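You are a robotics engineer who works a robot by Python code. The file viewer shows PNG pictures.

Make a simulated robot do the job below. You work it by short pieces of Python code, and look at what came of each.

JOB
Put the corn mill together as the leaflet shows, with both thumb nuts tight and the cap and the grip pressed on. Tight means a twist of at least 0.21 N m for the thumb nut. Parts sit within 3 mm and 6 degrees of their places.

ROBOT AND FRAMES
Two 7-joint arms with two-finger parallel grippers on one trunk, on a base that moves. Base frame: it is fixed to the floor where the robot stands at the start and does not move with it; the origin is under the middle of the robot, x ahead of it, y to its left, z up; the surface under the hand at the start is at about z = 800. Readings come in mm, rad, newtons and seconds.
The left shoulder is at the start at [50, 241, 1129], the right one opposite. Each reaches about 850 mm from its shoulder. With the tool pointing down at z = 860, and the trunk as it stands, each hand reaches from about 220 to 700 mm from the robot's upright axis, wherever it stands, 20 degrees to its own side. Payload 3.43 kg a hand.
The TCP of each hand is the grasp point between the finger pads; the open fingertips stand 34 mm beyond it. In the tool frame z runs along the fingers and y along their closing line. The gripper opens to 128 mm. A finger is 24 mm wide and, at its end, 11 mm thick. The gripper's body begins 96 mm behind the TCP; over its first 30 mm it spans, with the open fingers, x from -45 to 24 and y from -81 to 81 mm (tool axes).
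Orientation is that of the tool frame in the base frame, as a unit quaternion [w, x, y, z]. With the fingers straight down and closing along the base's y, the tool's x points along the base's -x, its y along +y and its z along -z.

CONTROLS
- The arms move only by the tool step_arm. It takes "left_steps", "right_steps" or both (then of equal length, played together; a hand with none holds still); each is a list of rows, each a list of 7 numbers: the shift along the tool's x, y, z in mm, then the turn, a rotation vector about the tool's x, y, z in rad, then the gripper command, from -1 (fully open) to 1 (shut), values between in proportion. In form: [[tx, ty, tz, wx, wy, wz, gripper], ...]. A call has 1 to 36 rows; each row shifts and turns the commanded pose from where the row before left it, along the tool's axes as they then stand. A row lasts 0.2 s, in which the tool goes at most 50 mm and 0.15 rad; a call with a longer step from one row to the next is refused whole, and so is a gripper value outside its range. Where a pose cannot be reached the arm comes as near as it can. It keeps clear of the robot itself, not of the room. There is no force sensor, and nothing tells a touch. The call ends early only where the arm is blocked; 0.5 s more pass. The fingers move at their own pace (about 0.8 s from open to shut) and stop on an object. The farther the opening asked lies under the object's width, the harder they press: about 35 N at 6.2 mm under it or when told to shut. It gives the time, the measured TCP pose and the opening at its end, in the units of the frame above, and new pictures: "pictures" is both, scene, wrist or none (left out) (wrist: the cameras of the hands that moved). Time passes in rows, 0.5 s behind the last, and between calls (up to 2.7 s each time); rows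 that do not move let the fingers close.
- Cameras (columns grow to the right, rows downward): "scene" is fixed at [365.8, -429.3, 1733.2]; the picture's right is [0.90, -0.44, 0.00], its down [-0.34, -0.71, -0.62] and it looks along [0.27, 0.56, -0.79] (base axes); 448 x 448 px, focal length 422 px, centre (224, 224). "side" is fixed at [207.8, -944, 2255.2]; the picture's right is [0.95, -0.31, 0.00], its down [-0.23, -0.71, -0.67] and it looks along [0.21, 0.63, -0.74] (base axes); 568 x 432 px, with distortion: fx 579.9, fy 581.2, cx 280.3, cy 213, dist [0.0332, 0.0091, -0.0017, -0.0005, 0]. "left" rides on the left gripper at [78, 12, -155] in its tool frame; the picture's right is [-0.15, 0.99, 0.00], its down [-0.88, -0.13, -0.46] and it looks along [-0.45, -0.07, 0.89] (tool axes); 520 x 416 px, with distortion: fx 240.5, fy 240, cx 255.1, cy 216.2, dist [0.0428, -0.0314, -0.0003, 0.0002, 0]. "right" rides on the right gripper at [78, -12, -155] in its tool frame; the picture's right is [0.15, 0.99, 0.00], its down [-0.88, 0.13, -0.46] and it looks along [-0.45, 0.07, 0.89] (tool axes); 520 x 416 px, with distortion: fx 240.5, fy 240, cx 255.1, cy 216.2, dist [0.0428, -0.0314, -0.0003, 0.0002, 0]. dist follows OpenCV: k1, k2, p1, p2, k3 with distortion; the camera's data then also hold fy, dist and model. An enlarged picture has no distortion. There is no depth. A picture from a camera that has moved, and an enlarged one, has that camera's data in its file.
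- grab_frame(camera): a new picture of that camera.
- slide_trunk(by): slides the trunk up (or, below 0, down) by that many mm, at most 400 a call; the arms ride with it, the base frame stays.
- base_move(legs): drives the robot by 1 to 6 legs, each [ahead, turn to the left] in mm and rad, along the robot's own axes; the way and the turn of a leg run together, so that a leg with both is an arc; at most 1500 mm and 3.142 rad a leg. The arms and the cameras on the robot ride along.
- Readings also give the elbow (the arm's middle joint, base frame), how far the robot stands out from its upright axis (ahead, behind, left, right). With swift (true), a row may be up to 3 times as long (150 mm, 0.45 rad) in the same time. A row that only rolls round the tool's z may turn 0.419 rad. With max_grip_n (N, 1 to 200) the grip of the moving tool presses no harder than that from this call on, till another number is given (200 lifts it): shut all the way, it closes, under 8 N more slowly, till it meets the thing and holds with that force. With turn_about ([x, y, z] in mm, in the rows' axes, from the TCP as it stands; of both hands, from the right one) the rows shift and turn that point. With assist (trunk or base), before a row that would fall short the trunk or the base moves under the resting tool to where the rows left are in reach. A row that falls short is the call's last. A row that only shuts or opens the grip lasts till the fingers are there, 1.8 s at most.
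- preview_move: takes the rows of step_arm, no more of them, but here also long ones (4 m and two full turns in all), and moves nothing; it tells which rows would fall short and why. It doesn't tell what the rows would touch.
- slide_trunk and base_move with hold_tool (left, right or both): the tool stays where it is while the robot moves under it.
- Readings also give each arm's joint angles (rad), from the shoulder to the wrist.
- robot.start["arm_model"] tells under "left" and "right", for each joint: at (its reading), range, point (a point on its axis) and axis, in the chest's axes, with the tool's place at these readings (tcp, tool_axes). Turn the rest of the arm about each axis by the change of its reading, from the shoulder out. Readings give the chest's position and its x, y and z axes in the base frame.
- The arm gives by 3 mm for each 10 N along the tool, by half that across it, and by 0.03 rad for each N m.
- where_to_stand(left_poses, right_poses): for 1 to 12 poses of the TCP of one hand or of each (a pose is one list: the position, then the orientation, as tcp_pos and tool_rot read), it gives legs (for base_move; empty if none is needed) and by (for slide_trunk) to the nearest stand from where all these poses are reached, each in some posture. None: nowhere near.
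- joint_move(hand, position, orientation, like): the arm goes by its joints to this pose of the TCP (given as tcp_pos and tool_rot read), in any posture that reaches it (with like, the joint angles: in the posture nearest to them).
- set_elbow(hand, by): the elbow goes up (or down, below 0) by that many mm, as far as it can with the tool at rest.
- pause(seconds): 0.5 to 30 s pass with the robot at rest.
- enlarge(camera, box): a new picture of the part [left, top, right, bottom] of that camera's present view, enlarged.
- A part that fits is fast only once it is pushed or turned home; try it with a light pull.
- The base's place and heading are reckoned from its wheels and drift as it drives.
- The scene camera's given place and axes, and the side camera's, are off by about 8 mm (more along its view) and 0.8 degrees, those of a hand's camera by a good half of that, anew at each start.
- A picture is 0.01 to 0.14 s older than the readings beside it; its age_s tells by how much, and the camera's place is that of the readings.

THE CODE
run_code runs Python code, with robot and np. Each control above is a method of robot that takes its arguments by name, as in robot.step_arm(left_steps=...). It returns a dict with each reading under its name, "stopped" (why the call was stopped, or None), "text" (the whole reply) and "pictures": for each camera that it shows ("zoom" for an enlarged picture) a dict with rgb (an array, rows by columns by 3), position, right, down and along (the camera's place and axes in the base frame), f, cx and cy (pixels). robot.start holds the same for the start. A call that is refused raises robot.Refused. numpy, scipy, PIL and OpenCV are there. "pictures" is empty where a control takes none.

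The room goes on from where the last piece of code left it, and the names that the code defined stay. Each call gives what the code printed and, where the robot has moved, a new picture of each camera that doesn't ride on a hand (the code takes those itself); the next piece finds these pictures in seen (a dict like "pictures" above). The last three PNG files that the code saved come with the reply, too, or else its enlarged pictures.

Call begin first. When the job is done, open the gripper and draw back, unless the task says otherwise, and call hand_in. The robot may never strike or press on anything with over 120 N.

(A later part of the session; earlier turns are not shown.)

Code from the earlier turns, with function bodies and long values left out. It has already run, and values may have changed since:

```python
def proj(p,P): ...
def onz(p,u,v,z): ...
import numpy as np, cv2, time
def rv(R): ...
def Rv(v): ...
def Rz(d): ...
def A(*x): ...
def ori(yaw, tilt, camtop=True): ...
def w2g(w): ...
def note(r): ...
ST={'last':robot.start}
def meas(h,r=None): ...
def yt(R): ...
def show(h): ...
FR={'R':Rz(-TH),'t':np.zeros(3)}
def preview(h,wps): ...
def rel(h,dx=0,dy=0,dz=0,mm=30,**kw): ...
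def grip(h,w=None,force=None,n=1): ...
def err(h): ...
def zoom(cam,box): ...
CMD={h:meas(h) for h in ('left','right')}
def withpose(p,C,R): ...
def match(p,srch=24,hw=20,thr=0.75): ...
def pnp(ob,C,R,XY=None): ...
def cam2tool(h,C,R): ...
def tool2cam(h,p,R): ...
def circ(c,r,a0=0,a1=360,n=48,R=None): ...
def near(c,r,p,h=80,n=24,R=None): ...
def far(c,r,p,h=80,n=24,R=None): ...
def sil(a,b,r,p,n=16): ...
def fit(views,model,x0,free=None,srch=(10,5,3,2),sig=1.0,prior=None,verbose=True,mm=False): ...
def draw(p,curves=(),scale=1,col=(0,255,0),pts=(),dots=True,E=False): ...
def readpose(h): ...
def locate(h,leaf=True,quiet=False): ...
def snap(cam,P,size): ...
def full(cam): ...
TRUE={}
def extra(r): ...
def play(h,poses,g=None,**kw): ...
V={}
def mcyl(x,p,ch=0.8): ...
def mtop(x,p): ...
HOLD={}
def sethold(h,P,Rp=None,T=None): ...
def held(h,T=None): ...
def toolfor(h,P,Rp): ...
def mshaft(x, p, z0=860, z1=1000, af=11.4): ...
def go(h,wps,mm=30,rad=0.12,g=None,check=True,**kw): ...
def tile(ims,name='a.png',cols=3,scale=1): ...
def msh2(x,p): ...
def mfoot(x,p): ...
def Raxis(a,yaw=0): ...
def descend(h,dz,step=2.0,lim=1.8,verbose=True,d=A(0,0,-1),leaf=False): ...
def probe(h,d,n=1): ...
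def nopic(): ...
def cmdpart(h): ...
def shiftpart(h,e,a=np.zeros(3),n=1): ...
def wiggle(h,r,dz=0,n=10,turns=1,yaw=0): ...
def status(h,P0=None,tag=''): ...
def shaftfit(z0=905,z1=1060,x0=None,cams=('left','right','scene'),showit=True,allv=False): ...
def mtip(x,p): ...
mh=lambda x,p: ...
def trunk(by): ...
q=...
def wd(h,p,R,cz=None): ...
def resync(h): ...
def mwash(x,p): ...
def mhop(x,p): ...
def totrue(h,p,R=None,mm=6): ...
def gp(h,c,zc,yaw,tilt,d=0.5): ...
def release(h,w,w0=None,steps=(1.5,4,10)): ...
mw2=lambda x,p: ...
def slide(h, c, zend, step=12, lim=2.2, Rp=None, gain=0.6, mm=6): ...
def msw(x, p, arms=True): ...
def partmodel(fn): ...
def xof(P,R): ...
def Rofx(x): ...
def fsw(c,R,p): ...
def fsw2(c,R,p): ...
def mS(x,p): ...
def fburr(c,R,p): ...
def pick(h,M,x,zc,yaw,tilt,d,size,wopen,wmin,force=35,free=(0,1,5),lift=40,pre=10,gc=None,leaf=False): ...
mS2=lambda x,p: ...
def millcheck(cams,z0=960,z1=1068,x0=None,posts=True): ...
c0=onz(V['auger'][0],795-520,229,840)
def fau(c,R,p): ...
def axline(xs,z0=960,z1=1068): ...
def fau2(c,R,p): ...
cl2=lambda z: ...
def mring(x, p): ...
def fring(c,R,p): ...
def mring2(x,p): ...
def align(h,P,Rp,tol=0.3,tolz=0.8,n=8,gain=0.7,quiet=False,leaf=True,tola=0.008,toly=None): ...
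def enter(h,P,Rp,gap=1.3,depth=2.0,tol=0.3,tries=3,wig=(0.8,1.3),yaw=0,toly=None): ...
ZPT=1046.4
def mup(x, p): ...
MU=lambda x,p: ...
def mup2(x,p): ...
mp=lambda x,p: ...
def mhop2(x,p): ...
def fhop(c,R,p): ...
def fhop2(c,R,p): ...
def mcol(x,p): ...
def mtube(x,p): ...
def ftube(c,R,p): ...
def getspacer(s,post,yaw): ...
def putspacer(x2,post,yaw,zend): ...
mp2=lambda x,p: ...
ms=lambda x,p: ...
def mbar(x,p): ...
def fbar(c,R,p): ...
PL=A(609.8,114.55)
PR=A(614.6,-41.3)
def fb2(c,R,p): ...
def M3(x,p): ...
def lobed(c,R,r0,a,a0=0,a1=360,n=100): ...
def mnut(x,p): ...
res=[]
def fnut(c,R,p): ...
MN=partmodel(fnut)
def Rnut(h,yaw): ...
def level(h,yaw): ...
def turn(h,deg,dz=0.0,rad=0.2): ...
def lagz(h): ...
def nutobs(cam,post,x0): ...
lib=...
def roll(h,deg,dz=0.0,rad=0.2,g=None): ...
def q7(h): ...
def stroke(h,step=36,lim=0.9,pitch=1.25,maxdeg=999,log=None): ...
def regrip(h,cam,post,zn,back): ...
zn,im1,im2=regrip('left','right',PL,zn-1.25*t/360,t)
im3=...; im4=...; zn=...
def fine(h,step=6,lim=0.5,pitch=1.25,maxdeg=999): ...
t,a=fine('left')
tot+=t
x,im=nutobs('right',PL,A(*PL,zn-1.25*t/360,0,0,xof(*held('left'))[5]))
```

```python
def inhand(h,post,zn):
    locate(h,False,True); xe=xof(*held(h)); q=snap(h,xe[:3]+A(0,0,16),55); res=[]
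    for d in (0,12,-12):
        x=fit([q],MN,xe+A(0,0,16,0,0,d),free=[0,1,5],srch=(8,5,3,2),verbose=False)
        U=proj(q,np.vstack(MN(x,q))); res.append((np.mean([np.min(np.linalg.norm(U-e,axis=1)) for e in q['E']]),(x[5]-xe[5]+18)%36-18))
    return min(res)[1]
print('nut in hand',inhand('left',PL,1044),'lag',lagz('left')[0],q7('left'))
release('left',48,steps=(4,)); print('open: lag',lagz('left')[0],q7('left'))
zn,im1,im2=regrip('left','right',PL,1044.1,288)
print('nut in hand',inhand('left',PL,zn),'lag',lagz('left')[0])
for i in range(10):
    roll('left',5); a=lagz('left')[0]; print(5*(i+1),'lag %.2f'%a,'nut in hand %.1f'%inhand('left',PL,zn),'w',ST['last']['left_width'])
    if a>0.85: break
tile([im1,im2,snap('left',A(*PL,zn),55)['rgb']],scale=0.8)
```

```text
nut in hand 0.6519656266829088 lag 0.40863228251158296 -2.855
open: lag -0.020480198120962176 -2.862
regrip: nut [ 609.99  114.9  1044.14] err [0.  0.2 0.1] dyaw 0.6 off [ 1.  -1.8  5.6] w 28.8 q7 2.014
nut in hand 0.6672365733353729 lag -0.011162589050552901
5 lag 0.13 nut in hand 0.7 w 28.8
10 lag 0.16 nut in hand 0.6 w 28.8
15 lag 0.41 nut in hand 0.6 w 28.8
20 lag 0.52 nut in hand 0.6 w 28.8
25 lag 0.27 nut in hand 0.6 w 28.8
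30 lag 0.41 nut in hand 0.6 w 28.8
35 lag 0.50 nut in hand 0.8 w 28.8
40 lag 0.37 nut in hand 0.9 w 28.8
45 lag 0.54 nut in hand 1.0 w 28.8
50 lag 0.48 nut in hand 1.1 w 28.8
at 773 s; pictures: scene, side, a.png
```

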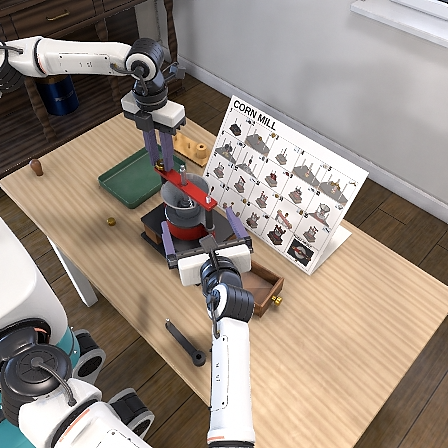

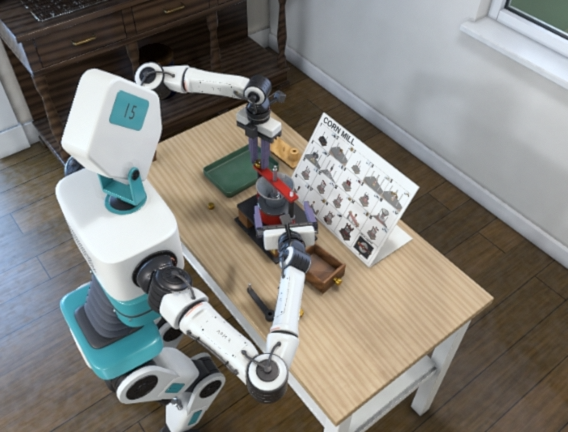

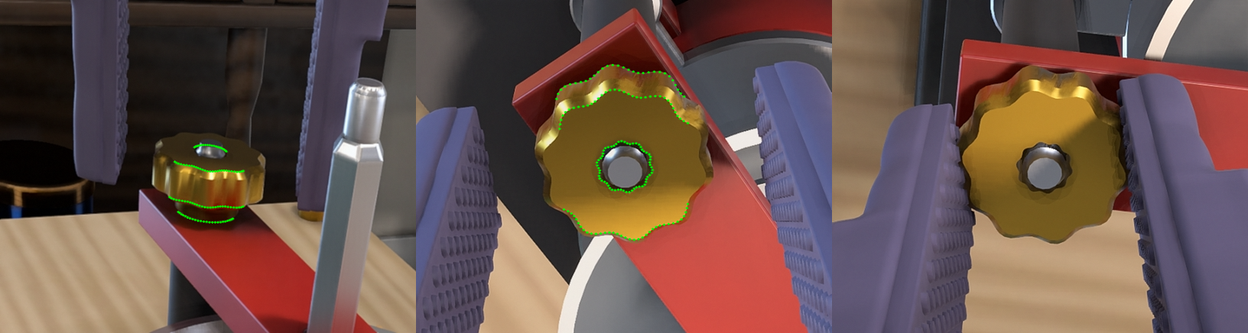

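```python
L=[]
for i in range(12):
    roll('left',5); a=lagz('left')[0]; L.append(a); s_=inhand('left',PL,zn); print(5*(i+1),'lag %.2f'%a,'nut in hand %.1f'%s_,'w',ST['last']['left_width'])
    if a>0.9 or (len(L)>1 and np.mean(L[-2:])>0.66) or s_>5: break
q0=q7('left'); a0=lagz('left')[0]
release('left',48,steps=(4,)); print('spring back',q0-q7('left'),a0-lagz('left')[0])
x,im=nutobs('right',PL,A(*PL,1044,0,0,xof(*held('left',meas('left')))[5])); print(x)
vs=[snap('right',A(*PR,1036),45),snap('scene',A(*PR,1036),45)]
b=fit(vs,lambda x,p:[circ(x[:3],2.95,n=20)],[*PR,ZPT],free=[0,1],srch=(6,3,2))
tile([im,snap('left',A(*PL,zn),55)['rgb'],draw(vs[0],[circ(b,2.95,n=20)])],scale=0.8)
```

```text
5 lag 0.50 nut in hand 1.1 w 28.8
10 lag 0.49 nut in hand 1.2 w 28.8
15 lag 0.32 nut in hand 1.5 w 28.8
20 lag 0.18 nut in hand 1.5 w 28.8
25 lag 0.58 nut in hand 1.6 w 28.8
30 lag 0.65 nut in hand 1.5 w 28.8
35 lag 0.54 nut in hand 1.7 w 28.8
40 lag 0.38 nut in hand 1.7 w 28.8
45 lag 0.46 nut in hand 1.8 w 28.8
50 lag 0.53 nut in hand 1.8 w 28.8
55 lag 0.92 nut in hand 4.7 w 28.9
spring back 0.01899999999999996 1.0140542002511324
[ 609.8   114.55 1043.93    0.      0.     74.89]
fit [ 614.28  -41.53 1046.4 ] med 0.26 inl 0.79
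at 781 s; pictures: scene, side, a.png
```

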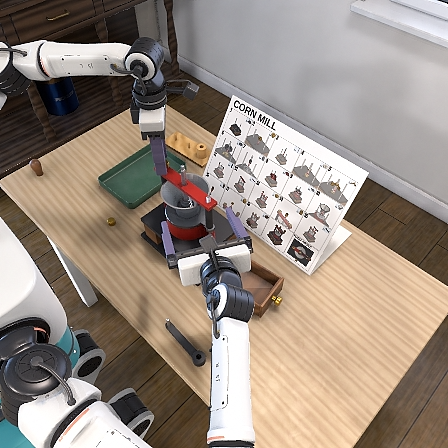

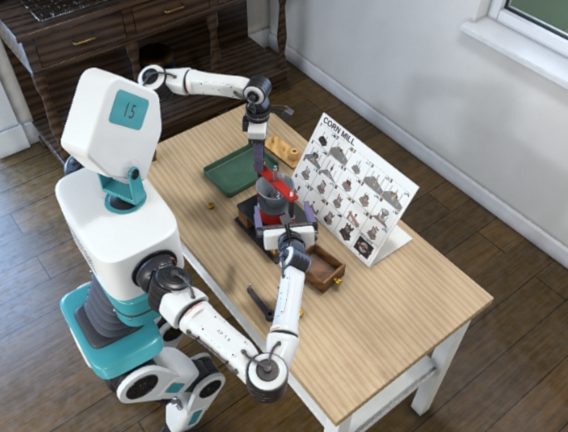

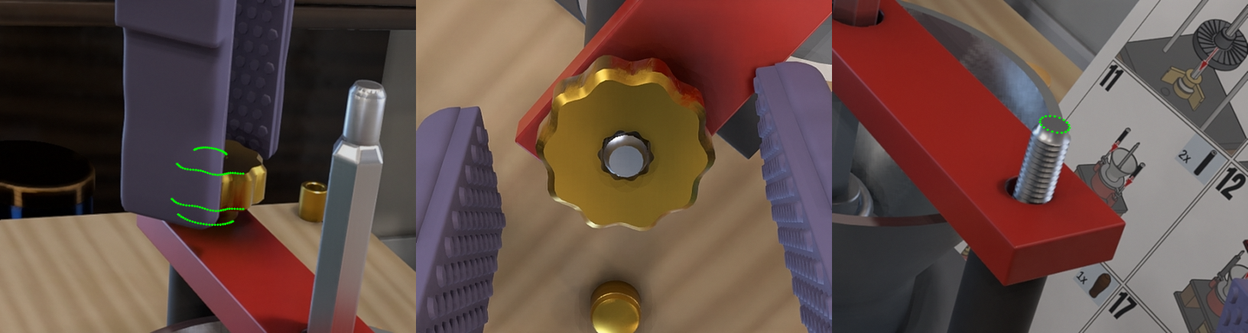

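```python
p,R=CMD['left']; go('left',[(p+A(0,0,75),None)],mm=14); print(yt(R))
resync('left')
go('right',[(A(510,-220,1060),ori(50,45))])
go('left',[(A(540,190,1150),ori(-55,30)),(A(490,130,1060),ori(-52,68))],g=w2g(90)); show('left')
c0=onz(V['nutR'][0],1310-1040,233,816.5); print(c0)
go('right',[(A(*c0[:2],900),ori(60,0))],g=w2g(54)); locate('right',leaf=False); show('right')
q=snap('right',c0,55); res=[fit([q],MN,[*c0,0,0,a],free=[0,1,5],srch=(10,5,3,2)) for a in (0,12,24)]
tile([draw(q,MN(x,q)) for x in res],scale=0.8)
```

```text
(np.float64(-39.325019289820474), np.float64(0.22188017560658232), np.float64(0.01965232283123063))
Traceback (most recent call last):
  File "code115", line 4, in <module>
    go('left',[(A(540,190,1150),ori(-55,30)),(A(490,130,1060),ori(-52,68))],g=w2g(90)); show('left')
    ~~^^^^^^^^^^^^^^^^^^^^^^^^^^^^^^^^^^^^^^^^^^^^^^^^^^^^^^^^^^^^^^^^^^^^^^^^^^^^^^^^
RuntimeError: preview: left hand would fall short: row 4 (row 4: joint 4 at its end (1 is at the shoulder); short by 19.0 mm and 0.105 rad; the last pose is in reach with the trunk moved by -100.0 mm; with assist the robot looks for a place from which the rows are in reach)
at 785 s; pictures: scene, side
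```

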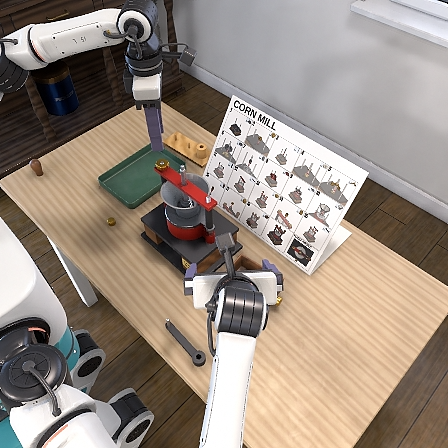

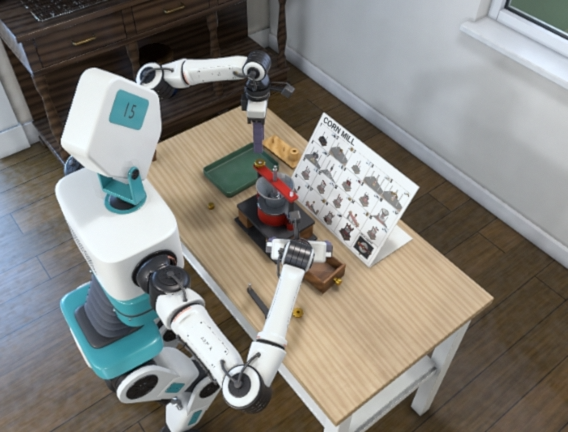

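```python
go('left',[(A(540,170,1150),ori(-55,30)),(A(505,100,1060),ori(-55,65))],g=w2g(90)); show('left')
c0=onz(V['nutR'][0],1310-1040,233,816.5); print(c0)
go('right',[(A(*c0[:2],900),ori(60,0))],g=w2g(54)); locate('right',leaf=False); show('right')
q=snap('right',c0,55); res=[fit([q],MN,[*c0,0,0,a],free=[0,1,5],srch=(10,5,3,2)) for a in (0,12,24)]
tile([draw(q,MN(x,q)) for x in res],scale=0.8)
```

```text
left p [ 506.1   99.7 1060.5] yaw/tilt/roll [-54.8  65.1  -0.3] w 90.4 q [ 1.85  1.13 -1.66  2.49 -2.08  0.59  0.8 ] elb [ 300.  564. 1154.] chestz 1114.5 stop None
[ 481.01 -261.98  816.5 ]
right p [ 480.9 -261.1  899.4] yaw/tilt/roll [59.7  0.4  0.2] w 53.7 q [ 1.28  1.21 -1.19  2.1  -1.61  1.71 -0.18] elb [ 275. -475. 1096.] chestz 1123.9 stop None
fit [ 480.47 -262.16  816.5     0.      0.     -5.82] med 0.18 inl 0.99
fit [ 480.47 -262.16  816.5     0.      0.     -5.82] med 0.19 inl 0.99
fit [ 480.47 -262.16  816.5     0.      0.     30.18] med 0.21 inl 0.99
at 791 s; pictures: scene, side, a.png
```

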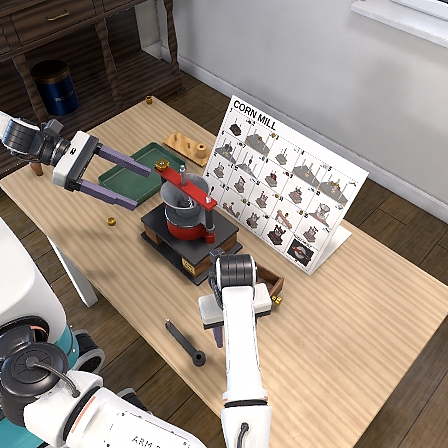

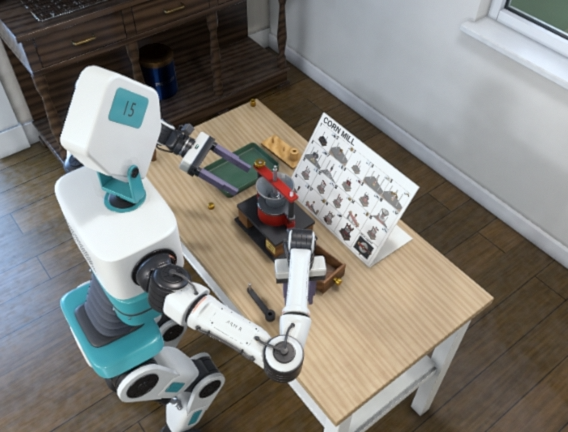

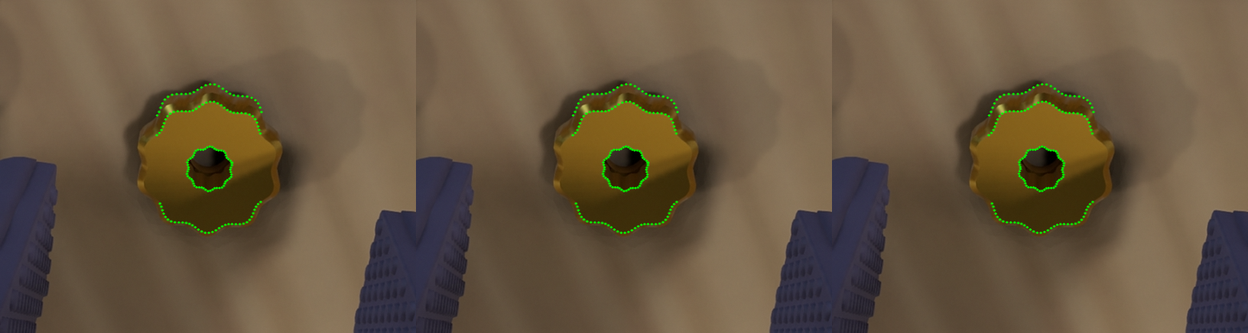

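```python
xn=res[2]
x2=pick('right',MN,xn,807.3,xn[5]+36,0,12,55,54,24,pre=16,force=35)
go('right',[toolfor('right',A(500,-220,1000),level('right',110)),toolfor('right',A(570,-120,1100),level('right',160)),toolfor('right',A(*PR,1100),level('right',205)),toolfor('right',A(*PR,ZPT+16+8),level('right',205))],mm=25,rad=0.14); show('right')
print([l for l in ST['last']['text'].split('\n') if 'allow' in l])
locate('left'); locate('right'); P,Rp=held('right')
v=[snap('right',P,55),snap('left',P-A(0,0,15),50),snap('scene',P,50)]
x2=fit(v[:1],MN,xof(P,Rp),free=[0,1,5],srch=(5,3,2)); print(xof(P,Rp))
b=fit(v[1:2],lambda x,p:[circ(x[:3],2.95,n=20)]+sil(x[:3]-A(0,0,4),x[:3]-A(0,0,16),3.8,p),[*PR,ZPT],free=[0,1],srch=(4,3,2),prior=[3,3,3])
tile([draw(q,MN(x2,q)+[circ([*PR,ZPT],2.95,n=16),near(x2[:3]-A(0,0,16),9,q)]) for q in v],scale=1.15)
```

```text
fit [ 480.34 -261.53  816.5     0.      0.     30.21] med 0.21 inl 0.99
at grasp [-0.68  1.03  0.61]
fit [ 479.85 -261.82  816.5     0.      0.     30.25] med 0.26 inl 1.00
width 28.6
fit [ 479.17 -261.52  816.5     0.      0.     30.08] med 0.25 inl 0.95
fit [ 478.82 -262.06  855.5     0.05    0.08   30.06] med 0.32 inl 0.96
slip [ 0.06  0.03  0.    0.    0.   -0.04] hold [-1.28 -0.67 25.34] w 28.6
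right p [ 612.9  -42.1 1094.3] yaw/tilt/roll [-155.3    0.5    0.3] w 28.6 q [ 2.03  0.28 -1.62  1.17 -1.18  1.81 -2.66] elb [ 421. -260. 1251.] chestz 1118.7 stop None
["right joints allow a turn about the tool's z of: [5.934, -0.349]"]
left leaf n 135 med 0.05 true-read [ 0.1   0.07 -1.05] [-0.05 -0.06 -0.03]
right leaf n 64 med 0.04 true-read [1.67 0.91 0.17] [-0.14  0.18 -0.03]
fit [ 615.42  -40.49 1069.05   -0.19    0.19  168.62] med 0.36 inl 0.91
[ 615.46  -40.5  1069.05   -0.19    0.19  168.67]
fit [ 614.11  -40.64 1046.4 ] med 0.48 inl 0.90
at 802 s; pictures: scene, side, a.png
```

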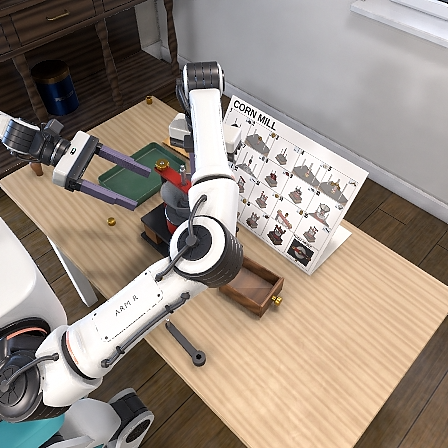

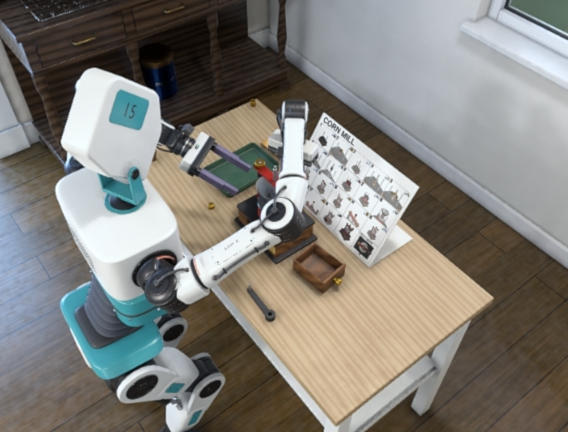

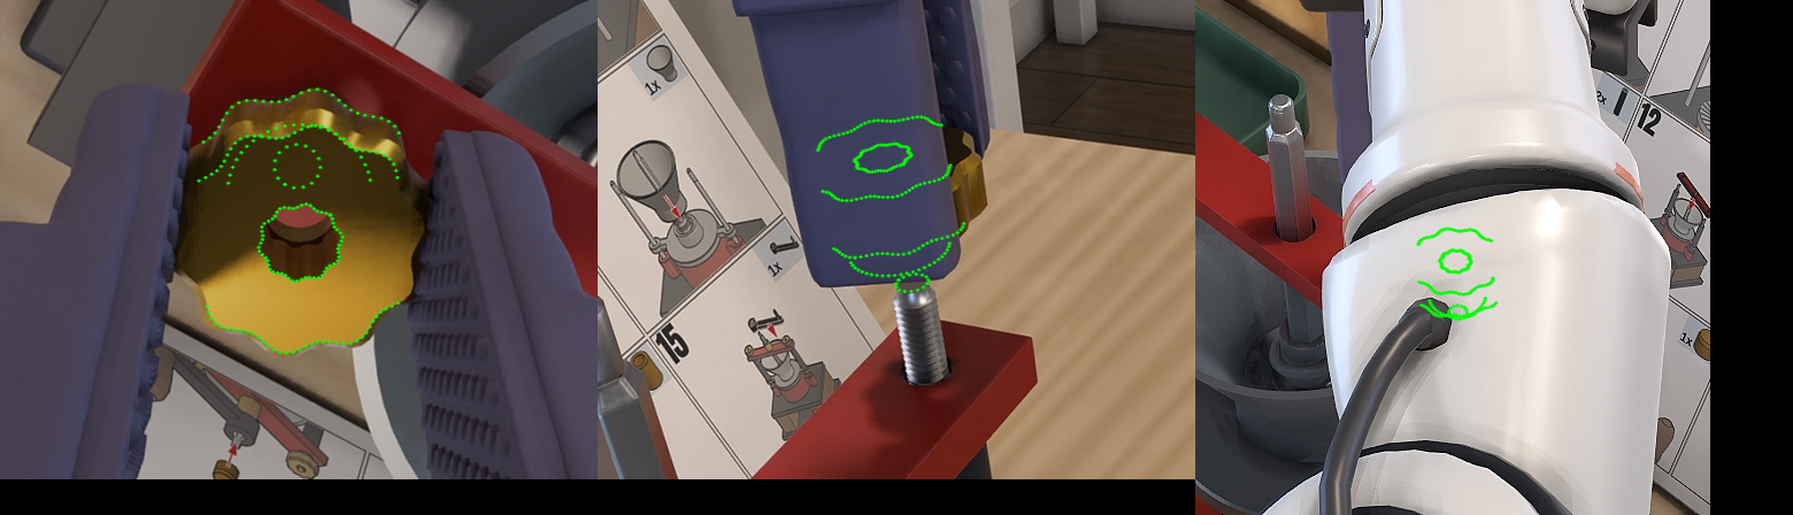

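```python
PR=A(614.5,-41.35)
Rx_=Rofx(x2); sethold('right',x2[:3]-Rx_[:,2]*16,Rx_); Rn=Rz(x2[5])
align('right',A(*PR,ZPT+1.3),Rn,tol=0.3,tolz=0.6,tola=0.006)
ok=slide('right',PR,1029,step=1.5,Rp=Rn,lim=1.4)
P,Rp=held('right'); print(P); assert 1032<P[2]<1035.5
def room(h): return (q7(h)+2.93) if h=='left' else (2.93-q7(h))
def rollabout(h,deg,piv,dz=0.0,rad=0.2):
    p,R=CMD[h]; n=max(1,int(np.ceil(abs(np.radians(deg))/rad))); c=p+R@piv; ps=[]
    for i in range(n):
        Ri=R@Rz(deg*(i+1)/n); ps.append((c-Ri@piv+A(0,0,dz*(i+1)/n),Ri))
    return play(h,ps)
def stroke(h,step=36,lim=0.9,pitch=1.25,maxdeg=999,piv=A(0,0,0)):
    tot=0; L=[]
    while room(h)>np.radians(step) and tot<maxdeg:
        rollabout(h,step,piv,-pitch*step/360); tot+=step; a,e=lagz(h); L.append(round(float(a),2))
        if a>lim: break
    print('stroke',tot,'q7',q7(h),L,e.round(1)); return tot,a
print(lagz('right'))
t,a=stroke('right',piv=A(HOLD['right'][0][0],0,0),maxdeg=288); tot=t
HOLD['right']=(A(0,*HOLD['right'][0][1:]),HOLD['right'][1])
zn,im1,im2=regrip('right','left',PR,P[2]+16-1.0,t)
tile([im1,im2],scale=0.8)
```

```text
align [[-0.9, -0.8, -5.3, -0.0], [-0.3, -1.0, -0.9, -0.1], [-0.6, -0.1, -0.2, -0.0], [-0.3, 0.2, 0.2, -0.0], [0.1, -0.2, -0.1, -0.1]] [-0.13  0.17 -0.08]
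slide False [[-0.1, 0.4, 1047.0, 0.8], [-0.2, 0.4, 1045.8, 1.0], [0.2, 0.6, 1043.6, 0.4], [0.1, 0.1, 1042.0, 0.3], [0.7, -0.4, 1040.0, -0.2], [0.3, -0.3, 1039.6, 0.9], [0.1, -0.1, 1037.8, 0.5], [0.2, -0.2, 1036.9, 1.2], [0.1, -0.2, 1035.5, 1.3], [0.2, 0.1, 1034.1, 1.4], [0.5, 0.2, 1033.3, 2.1]]
[ 615.02  -41.14 1033.35]
(np.float64(-0.48825049237556994), array([1.91, 1.59, 0.72]))
stroke 288 q7 2.192 [-0.14, -0.07, -0.35, -0.03, -0.11, -0.02, -0.17, -0.02] [1.9 0.5 0.9]
regrip: nut [ 615.57  -40.77 1047.09] err [-0.2 -0.   0.6] dyaw 0.1 off [1.3 1.5 0.2] w 28.8 q7 -2.616
at 827 s; pictures: scene, side, a.png
```

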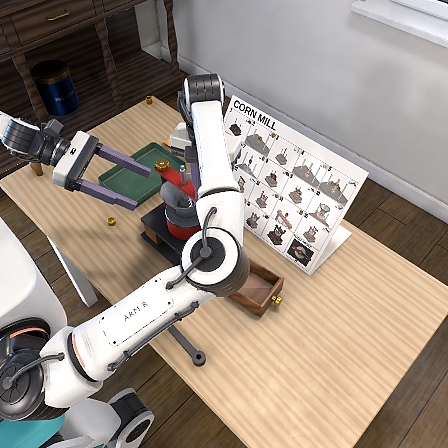

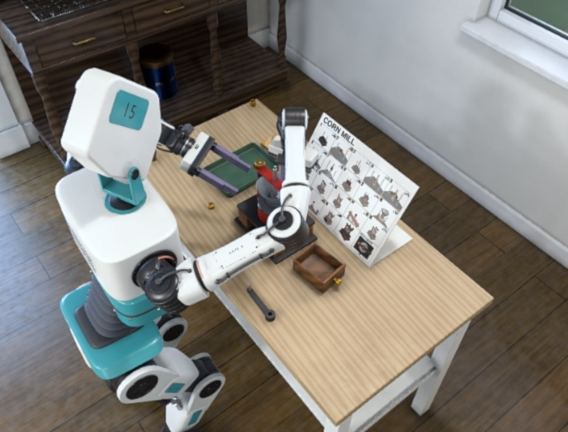

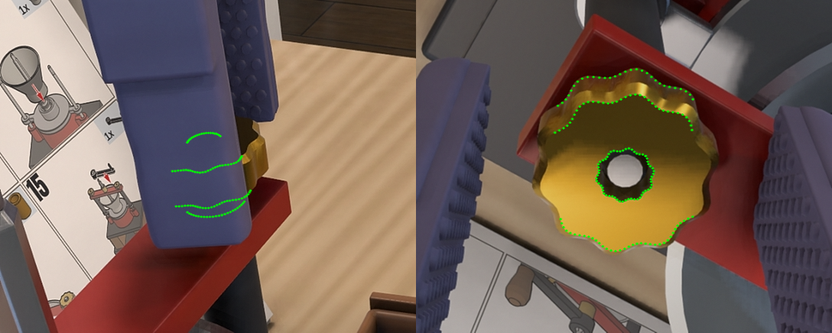

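```python
def regrip(h,cam,post,zn,back,obsyaw=127):
    release(h,48,steps=(4,))
    y=yt(CMD[h][1])[0]; b1=(obsyaw-y)%360
    if b1>back: b1-=180
    roll(h,-b1,rad=0.4)
    x,im=nutobs(cam,post,A(*post,zn,0,0,xof(*held(h,meas(h)))[5]-b1)); zn=x[2]
    roll(h,-(back-b1),rad=0.4)
    locate(h,quiet=True); Rn=Rz(xof(*held(h))[5])
    align(h,A(*post,zn-16+0.3),Rn,tol=0.45,tolz=0.7,n=4,tola=0.01,quiet=True)
    e=held(h)[0]-A(*post,zn-16); off=TRUE[h][0]-CMD[h][0]
    q=snap(h,A(*post,zn),55); xn=fit([q],MN,A(*post,zn,0,0,xof(*held(h))[5]),free=[0,1,5],srch=(8,5,3,2),verbose=False)
    d=(xn[5]-xof(*held(h))[5]+18)%36-18
    if abs(d)>1.5: roll(h,-d)
    grip(h,None,force=35); print('regrip: nut',xn[:3].round(2),'err',e.round(1),'dyaw %.1f'%d,'off',off.round(1),'w',ST['last'][h+'_width'],'q7',q7(h))
    return zn,im,draw(q,MN(xn,q))
t,a=stroke('right',lim=0.6,maxdeg=288); tot+=t
zn,im1,im2=regrip('right','left',PR,1047.3,t)
t,a=stroke('right',lim=0.6,maxdeg=288); tot+=t
zn,im3,im4=regrip('right','left',PR,zn-1.0,t)
tile([im1,im2,im3,im4],cols=4,scale=0.8)
```

```text
stroke 288 q7 2.218 [-0.37, -0.23, -0.13, -0.15, -0.39, -0.32, -0.65, -0.38] [ 1.3 -0.3 -1. ]
regrip: nut [ 615.26  -40.99 1046.84] err [ 0.  -0.2  0.8] dyaw 0.1 off [1.7 1.3 1.2] w 28.8 q7 -2.621
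stroke 288 q7 2.231 [-0.49, -0.43, -0.31, -0.53, -0.62, -0.47, -0.55, -0.46] [0.1 0.  0.3]
regrip: nut [ 615.32  -40.97 1045.78] err [ 0.1 -0.1 -0. ] dyaw -0.0 off [1.6 1.4 2.7] w 28.6 q7 -2.616
at 859 s; pictures: scene, side, a.png
```

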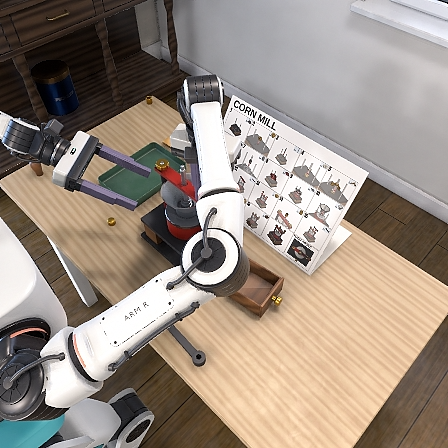

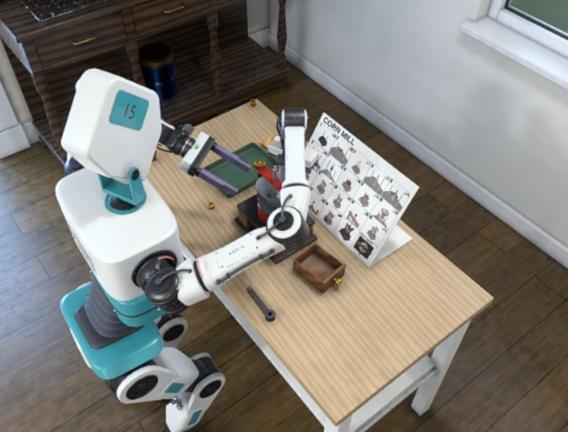

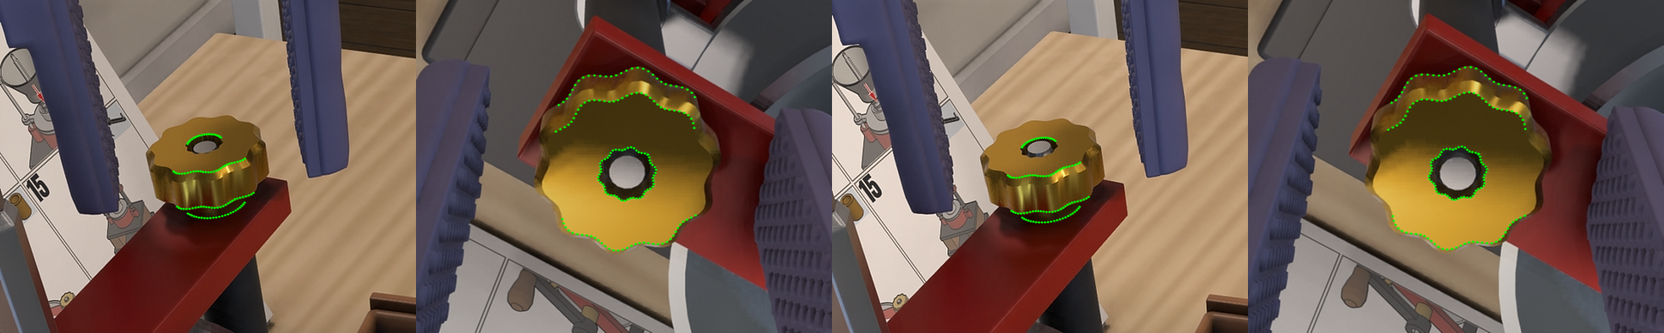

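```python
b0=lagz('right')[0]; print(b0)
t,a=stroke('right',lim=b0+0.7,maxdeg=288); tot+=t
assert t==288
zn,im1,im2=regrip('right','left',PR,zn-1.0,t)
b0=lagz('right')[0]; print(b0)
t,a=stroke('right',step=9,lim=b0+0.75,maxdeg=288); tot+=t
print('nut in hand',inhand('right',PR,zn))
if t==288: zn,im3,im4=regrip('right','left',PR,zn-1.0,t)
tile([im1,im2,im3,im4],cols=4,scale=0.8)
```

```text
-0.13376319051422947
stroke 288 q7 2.241 [-0.22, -0.49, -0.25, -0.47, -0.42, -0.35, -0.2, -0.62] [1.3 0.1 1.5]
regrip: nut [ 615.29  -40.83 1044.82] err [ 0.2 -0.8 -0.3] dyaw 0.2 off [2.2 1.3 2.9] w 28.5 q7 -2.615
-0.2545406887712324
stroke 288 q7 2.234 [0.06, -0.17, -0.12, -0.18, -0.28, 0.05, 0.01, 0.15, 0.25, 0.21, 0.22, -0.12, 0.08, 0.29, 0.14, -0.14, -0.04, 0.14, 0.05, -0.15, -0.1, -0.06, -0.05, 0.01, 0.07, 0.13, 0.17, -0.1, -0.03, 0.06, 0.02, 0.23] [1.3 0.  3.1]
nut in hand 1.0571614345768126
regrip: nut [ 615.21  -40.89 1043.88] err [ 0.3 -0.1  0.3] dyaw 1.2 off [1.8 1.4 4.6] w 28.5 q7 -2.613
at 901 s; pictures: scene, side, a.png
```

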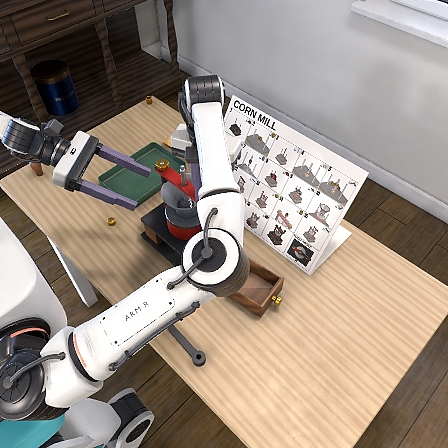

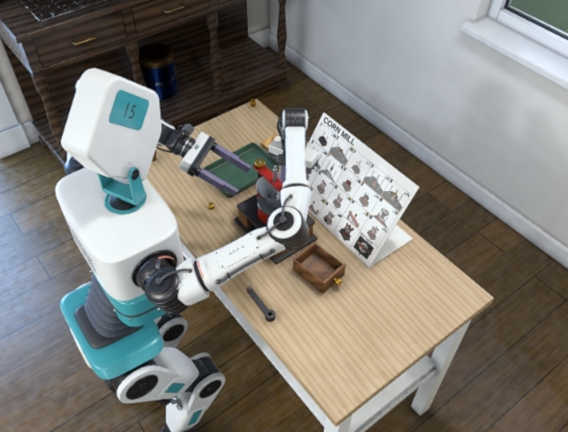

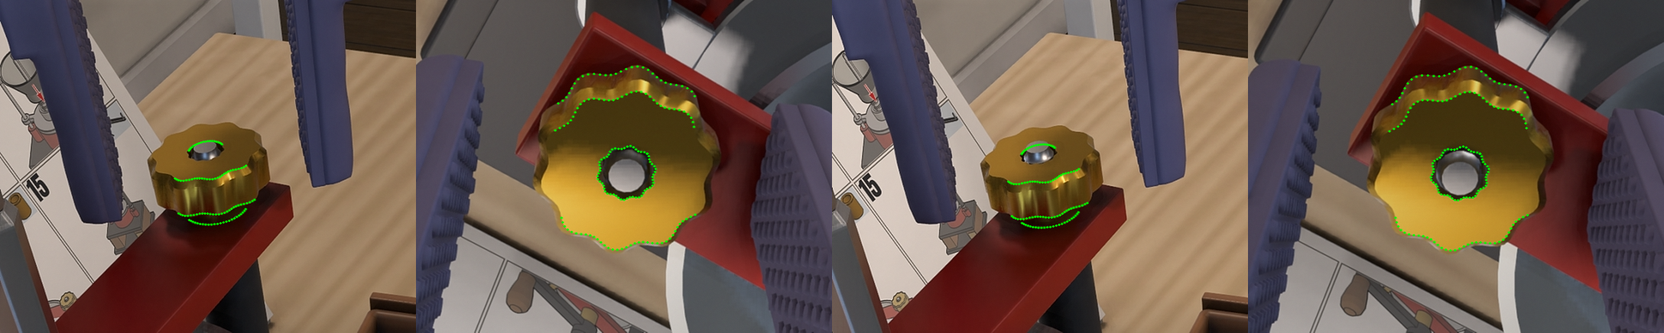

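```python
b0=lagz('right')[0]; s0=inhand('right',PR,zn); print(b0,s0); L=[]; sp=s0
for i in range(56):
    roll('right',5,-0.01); a=lagz('right')[0]-b0; s_=inhand('right',PR,zn); L.append((round(float(a),2),round(float(s_),1)))
    if a>1.15 or s_-sp>1.5 or s_-s0>5 or room('right')<0.1: break
    sp=s_
print(5*len(L),L)
q0=q7('right'); a0=lagz('right')[0]
release('right',48,steps=(4,)); print('spring back',q7('right')-q0,a0-lagz('right')[0])
locate('left',quiet=True); tile([snap('left',A(*PR,1040),45)['rgb'],snap('right',A(*PR,zn),55)['rgb']],scale=0.8)
```

```text
-0.21157996041810564 1.2167278332769342
5 [(1.11, 3.4)]
spring back 0.02300000000000013 1.2824536665742161
at 903 s; pictures: scene, side, a.png
```

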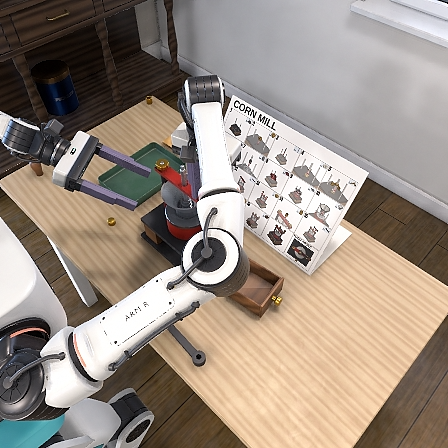

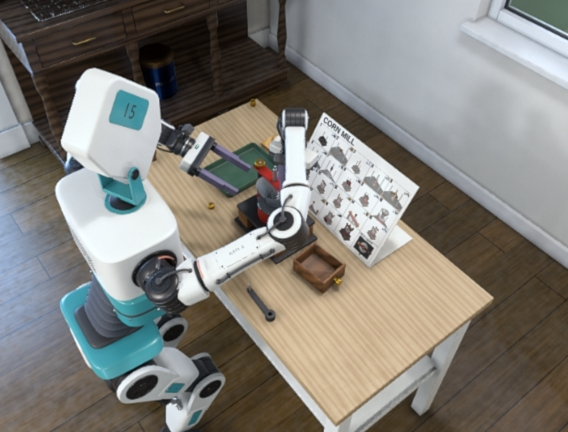

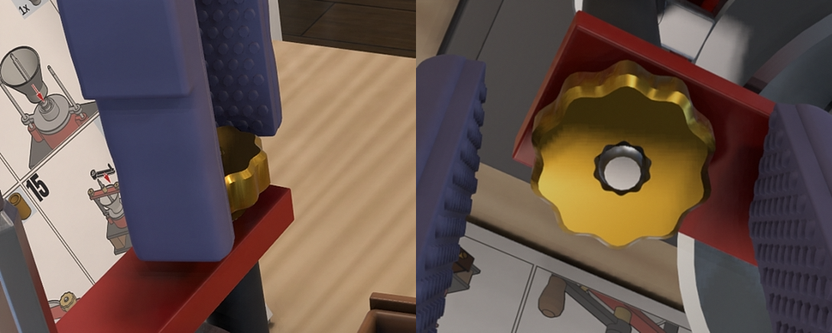

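```python
p,R=CMD['right']; go('right',[(p+A(0,0,80),None)],mm=14); resync('right'); resync('left')
go('right',[(A(570,-120,1160),ori(120,15)),(A(540,-140,1080),ori(55,65))],g=w2g(100))
locate('left'); locate('right')
ims=[]
for post in (PL,PR):
    vs=[snap(k,A(*post,1040),45) for k in ('left','right','scene')]
    def m(x,p):
        c=x[:3]; R=Rofx(x); d=R.T@(p['position']-c); a=np.degrees(np.arctan2(d[1],d[0]))
        return [lobed(c,R,13.78,0.7,a-50,a+50,30),lobed(c,R,13.78,0.7,a+130,a+230,30),lobed(c-R[:,2]*9.06,R,15.11,0.7,a-50,a+50,30),circ(A(x[0],x[1],x[6]),2.95,n=16)]
    rs=[]
    for a in (0,12,24):
        x=fit(vs,m,[*post,1044,0,0,a,ZPT],free=[0,1,2,5,6],srch=(5,3,2),verbose=False)
        rs.append((np.mean([np.mean([np.min(np.linalg.norm(proj(q,np.vstack(m(x,q)))-e,axis=1)) for e in q['E']]) for q in vs]),x))
    x=min(rs,key=lambda r:r[0])[1]; print(x); ims+=[draw(q,m(x,q)) for q in vs]
tile(ims)
```

```text
left leaf n 135 med 0.05 true-read [-0.4   0.26 -0.46] [-0.04 -0.11 -0.15]
right leaf n 163 med 0.05 true-read [ 0.43 -0.05 -0.52] [-0.09 -0.02  0.23]
[ 609.69  114.78 1043.75    0.      0.      2.65 1046.13]
[ 614.68  -41.08 1043.87    0.      0.     24.52 1046.  ]
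at 911 s; pictures: scene, side, a.png
```

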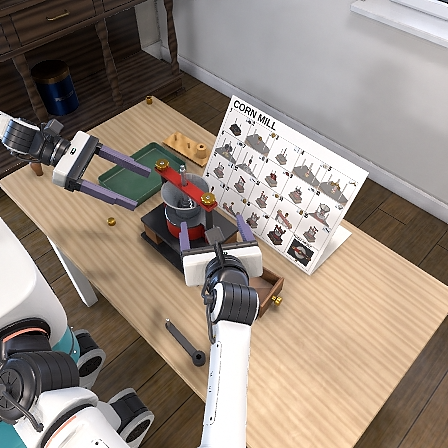

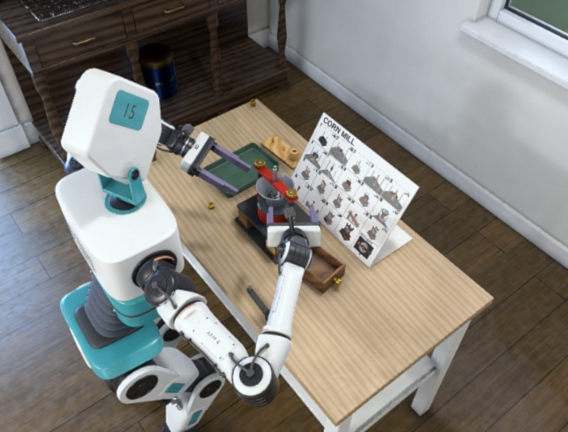

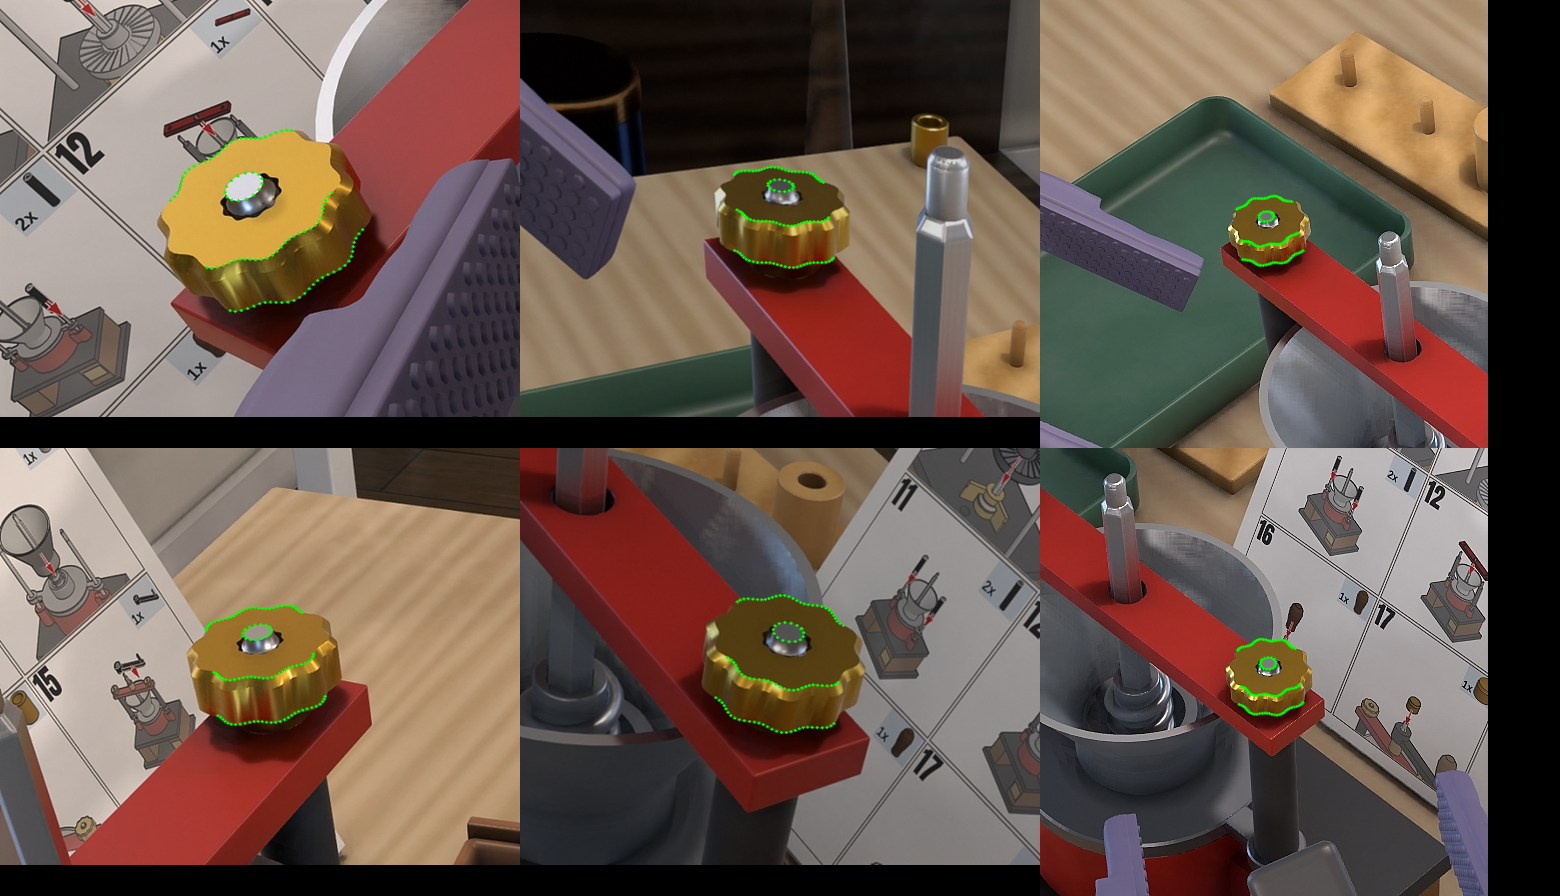

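```python
go('left',[(A(500,180,1150),ori(-40,45)),(A(480,480,1100),ori(25,40))],g=w2g(50))
go('right',[(A(500,-280,1100),ori(10,30))])
trunk(20)
r=note(robot.base_move(legs=[[0,np.radians(-28)]])); print(extra(r),r['stopped'],r['robot x, y, heading'],r['chest position'])
resync('left'); resync('right'); show('left'); show('right')
def reregister(h):
    p,R,c=readpose(h); C,Rc=tool2cam(h,p,R); zs=[zoom(h,b) for b in ([0,0,260,208],[260,0,520,208],[130,60,390,268])]; C1,R1=C,Rc
    for s in (45,12,5):
        ob=sum([match(withpose(z,C1,R1),s,thr=0.8) for z in zs],[]); assert len(ob)>25,len(ob); C1,R1,e=pnp(ob,C1,R1)
    pt,Rt=cam2tool(h,C1,R1); a=rv(Rt@R.T); G=Rv([0,0,a[2]]); t=pt-G@p; t[2]=0
    print('reregister n',len(ob),'med %.2f'%np.median(e),'shift',(pt-p).round(1),'rot',np.degrees(a).round(2))
    FR['R']=G@FR['R']; FR['t']=G@FR['t']+t
    for k in CMD: CMD[k]=(G@CMD[k][0]+t,G@CMD[k][1])
go('left',[(A(680,260,1120),ori(-15,45))]); reregister('left'); locate('left'); nopic()
```

```text
[] [-310.0, 91.0] [80.8, 80.7, 1137.0] [438.0, 280.0, 614.0, 608.0]
left [ 2.35  0.04 -0.8 ] [-0.07 -0.13 -0.62]
right [ 0.65 -1.7  -0.6 ] [ 0.25 -0.12  0.1 ]
[] None [81.8, 82.8, -0.184] [80.7, 80.7, 1136.9]
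left p [ 638.3  253.2 1120.3] yaw/tilt/roll [-3.2 40.   0.1] w 50.4 q [ 2.27  1.59 -1.56  2.33 -1.74  1.8   1.04] elb [ 416.  512. 1145.] chestz 1136.9 stop None
right p [ 298.7 -426.6 1120.4] yaw/tilt/roll [-17.7  30.   -0.3] w 100.3 q [ 2.37  1.42 -1.71  2.17 -1.38  1.6   0.6 ] elb [ -65. -473. 1183.] chestz 1136.9 stop None
reregister n 137 med 0.07 shift [ 0.5 -0.6 -0.4] rot [-0.03  0.17 -0.05]
left leaf n 191 med 0.07 true-read [-0.12 -0.01 -0.25] [-0.02  0.16  0.02]
at 921 s; pictures: scene, side, n.png
```

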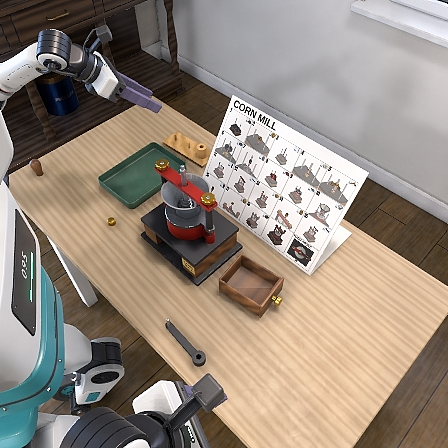

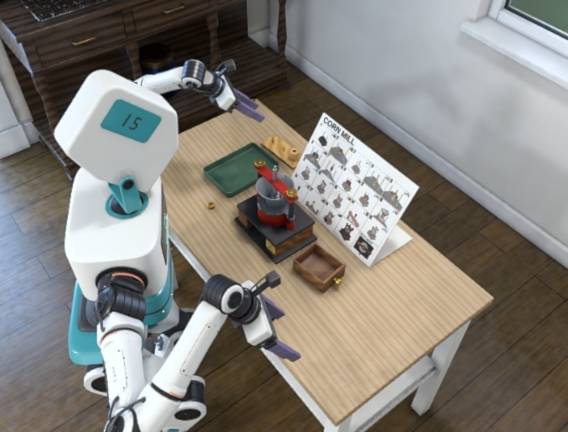

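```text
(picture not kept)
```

```python
xsl=A(917,618.6,823,0,0,0)
p,R=gp('left',xsl,803,28,50,0.5); print(preview('left',[(A(760,480,1000),ori(20,48)),(p+A(0,0,45),R),(p,R)])['text'])
go('left',[(A(760,480,1000),ori(20,48)),(p+A(0,0,45),R)],g=w2g(46)); locate('left',leaf=False); show('left')
v=[snap('left',xsl[:3],50),snap('scene',xsl[:3],50)]
def msl(x,p): return [far(x[:3]-A(0,0,0.5),x[3]-0.3,p,80),circ(x[:3]-A(0,0,0.8),x[4],n=30),near([x[0],x[1],800.5],x[3],p,70)]+sil(x[:3]-A(0,0,2),[x[0],x[1],802],x[3],p,10)
xs_=fit(v[:1]+V['sleeve'][:1],msl,[917,618.6,823,10.9,7],srch=(8,5,3,2))
tile([draw(q,msl(xs_,q)) for q in v])
```

```text
every row is in reach
left p [900.9 608.3 879.5] yaw/tilt/roll [28.  50.2 -0.1] w 46.2 q [ 1.78  1.42 -2.27  0.91 -1.94  0.48  0.92] elb [ 462.  480. 1132.] chestz 1131.8 stop None
fit [915.99 617.98 823.96  10.79   6.7 ] med 0.28 inl 0.80
at 926 s; pictures: scene, side, a.png
```

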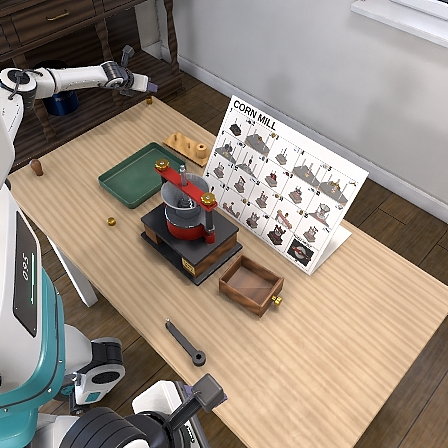

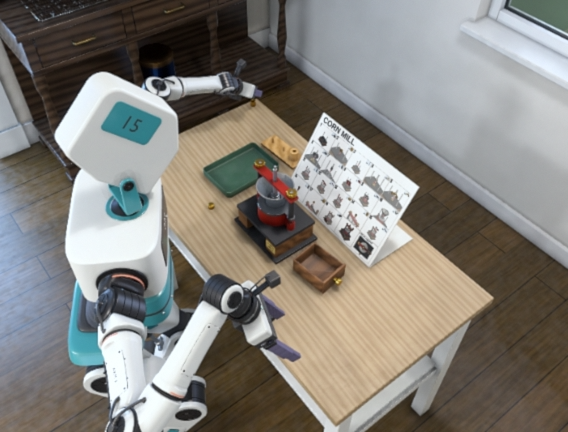

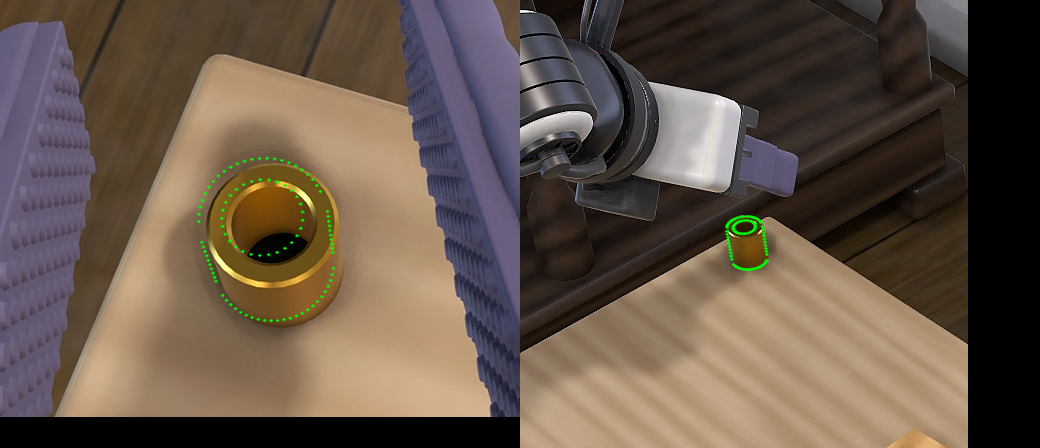

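```python
import glob,inspect
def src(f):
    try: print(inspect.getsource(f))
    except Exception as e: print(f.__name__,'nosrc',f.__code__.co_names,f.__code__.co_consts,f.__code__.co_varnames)
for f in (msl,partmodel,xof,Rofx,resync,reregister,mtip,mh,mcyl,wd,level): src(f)
locate('left',False,quiet=True)
a=snap('left',xs_[:3],60); x=fit([a],msl,xs_,free=[0,1],srch=(14,8,4,2)); tile([draw(a,msl(x,a)),full('left')['rgb']],cols=2); print(x)
print([f for f in glob.glob('*.png')])
```

```text
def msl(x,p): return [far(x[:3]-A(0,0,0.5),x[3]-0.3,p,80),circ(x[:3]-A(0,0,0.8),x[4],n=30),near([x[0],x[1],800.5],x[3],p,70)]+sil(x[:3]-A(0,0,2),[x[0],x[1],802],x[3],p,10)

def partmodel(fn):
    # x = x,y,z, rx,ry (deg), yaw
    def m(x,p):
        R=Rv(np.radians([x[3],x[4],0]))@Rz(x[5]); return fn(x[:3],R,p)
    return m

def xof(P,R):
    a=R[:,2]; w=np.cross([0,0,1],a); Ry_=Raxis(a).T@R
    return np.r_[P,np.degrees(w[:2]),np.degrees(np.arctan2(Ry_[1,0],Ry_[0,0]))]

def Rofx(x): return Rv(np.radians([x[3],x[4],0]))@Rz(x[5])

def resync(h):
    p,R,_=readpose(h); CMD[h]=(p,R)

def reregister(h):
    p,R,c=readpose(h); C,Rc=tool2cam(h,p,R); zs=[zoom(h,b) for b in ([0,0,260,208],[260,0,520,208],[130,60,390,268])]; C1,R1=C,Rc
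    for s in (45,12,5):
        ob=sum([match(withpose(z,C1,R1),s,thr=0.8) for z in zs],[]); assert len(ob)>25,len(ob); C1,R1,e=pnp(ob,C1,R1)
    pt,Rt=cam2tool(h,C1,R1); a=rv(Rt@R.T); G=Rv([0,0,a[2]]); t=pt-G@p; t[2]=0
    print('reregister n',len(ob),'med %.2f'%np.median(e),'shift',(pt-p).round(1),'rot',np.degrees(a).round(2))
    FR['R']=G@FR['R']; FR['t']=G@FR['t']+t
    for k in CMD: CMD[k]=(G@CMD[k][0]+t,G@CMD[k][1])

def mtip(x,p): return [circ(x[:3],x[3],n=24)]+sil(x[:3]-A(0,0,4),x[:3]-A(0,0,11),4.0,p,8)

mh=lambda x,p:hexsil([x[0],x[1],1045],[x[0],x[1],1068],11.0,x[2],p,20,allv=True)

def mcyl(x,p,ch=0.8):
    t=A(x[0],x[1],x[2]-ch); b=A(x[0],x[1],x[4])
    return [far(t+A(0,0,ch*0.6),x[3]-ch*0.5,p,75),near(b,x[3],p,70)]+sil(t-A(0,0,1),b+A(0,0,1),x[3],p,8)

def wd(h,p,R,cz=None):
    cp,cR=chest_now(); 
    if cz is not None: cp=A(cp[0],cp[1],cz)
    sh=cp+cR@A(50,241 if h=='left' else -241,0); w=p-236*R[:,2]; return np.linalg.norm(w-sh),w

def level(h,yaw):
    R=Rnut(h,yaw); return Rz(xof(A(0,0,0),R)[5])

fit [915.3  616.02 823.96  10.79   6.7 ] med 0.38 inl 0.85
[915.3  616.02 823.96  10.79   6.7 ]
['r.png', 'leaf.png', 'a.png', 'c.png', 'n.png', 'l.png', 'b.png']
at 926 s; pictures: a.png
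```

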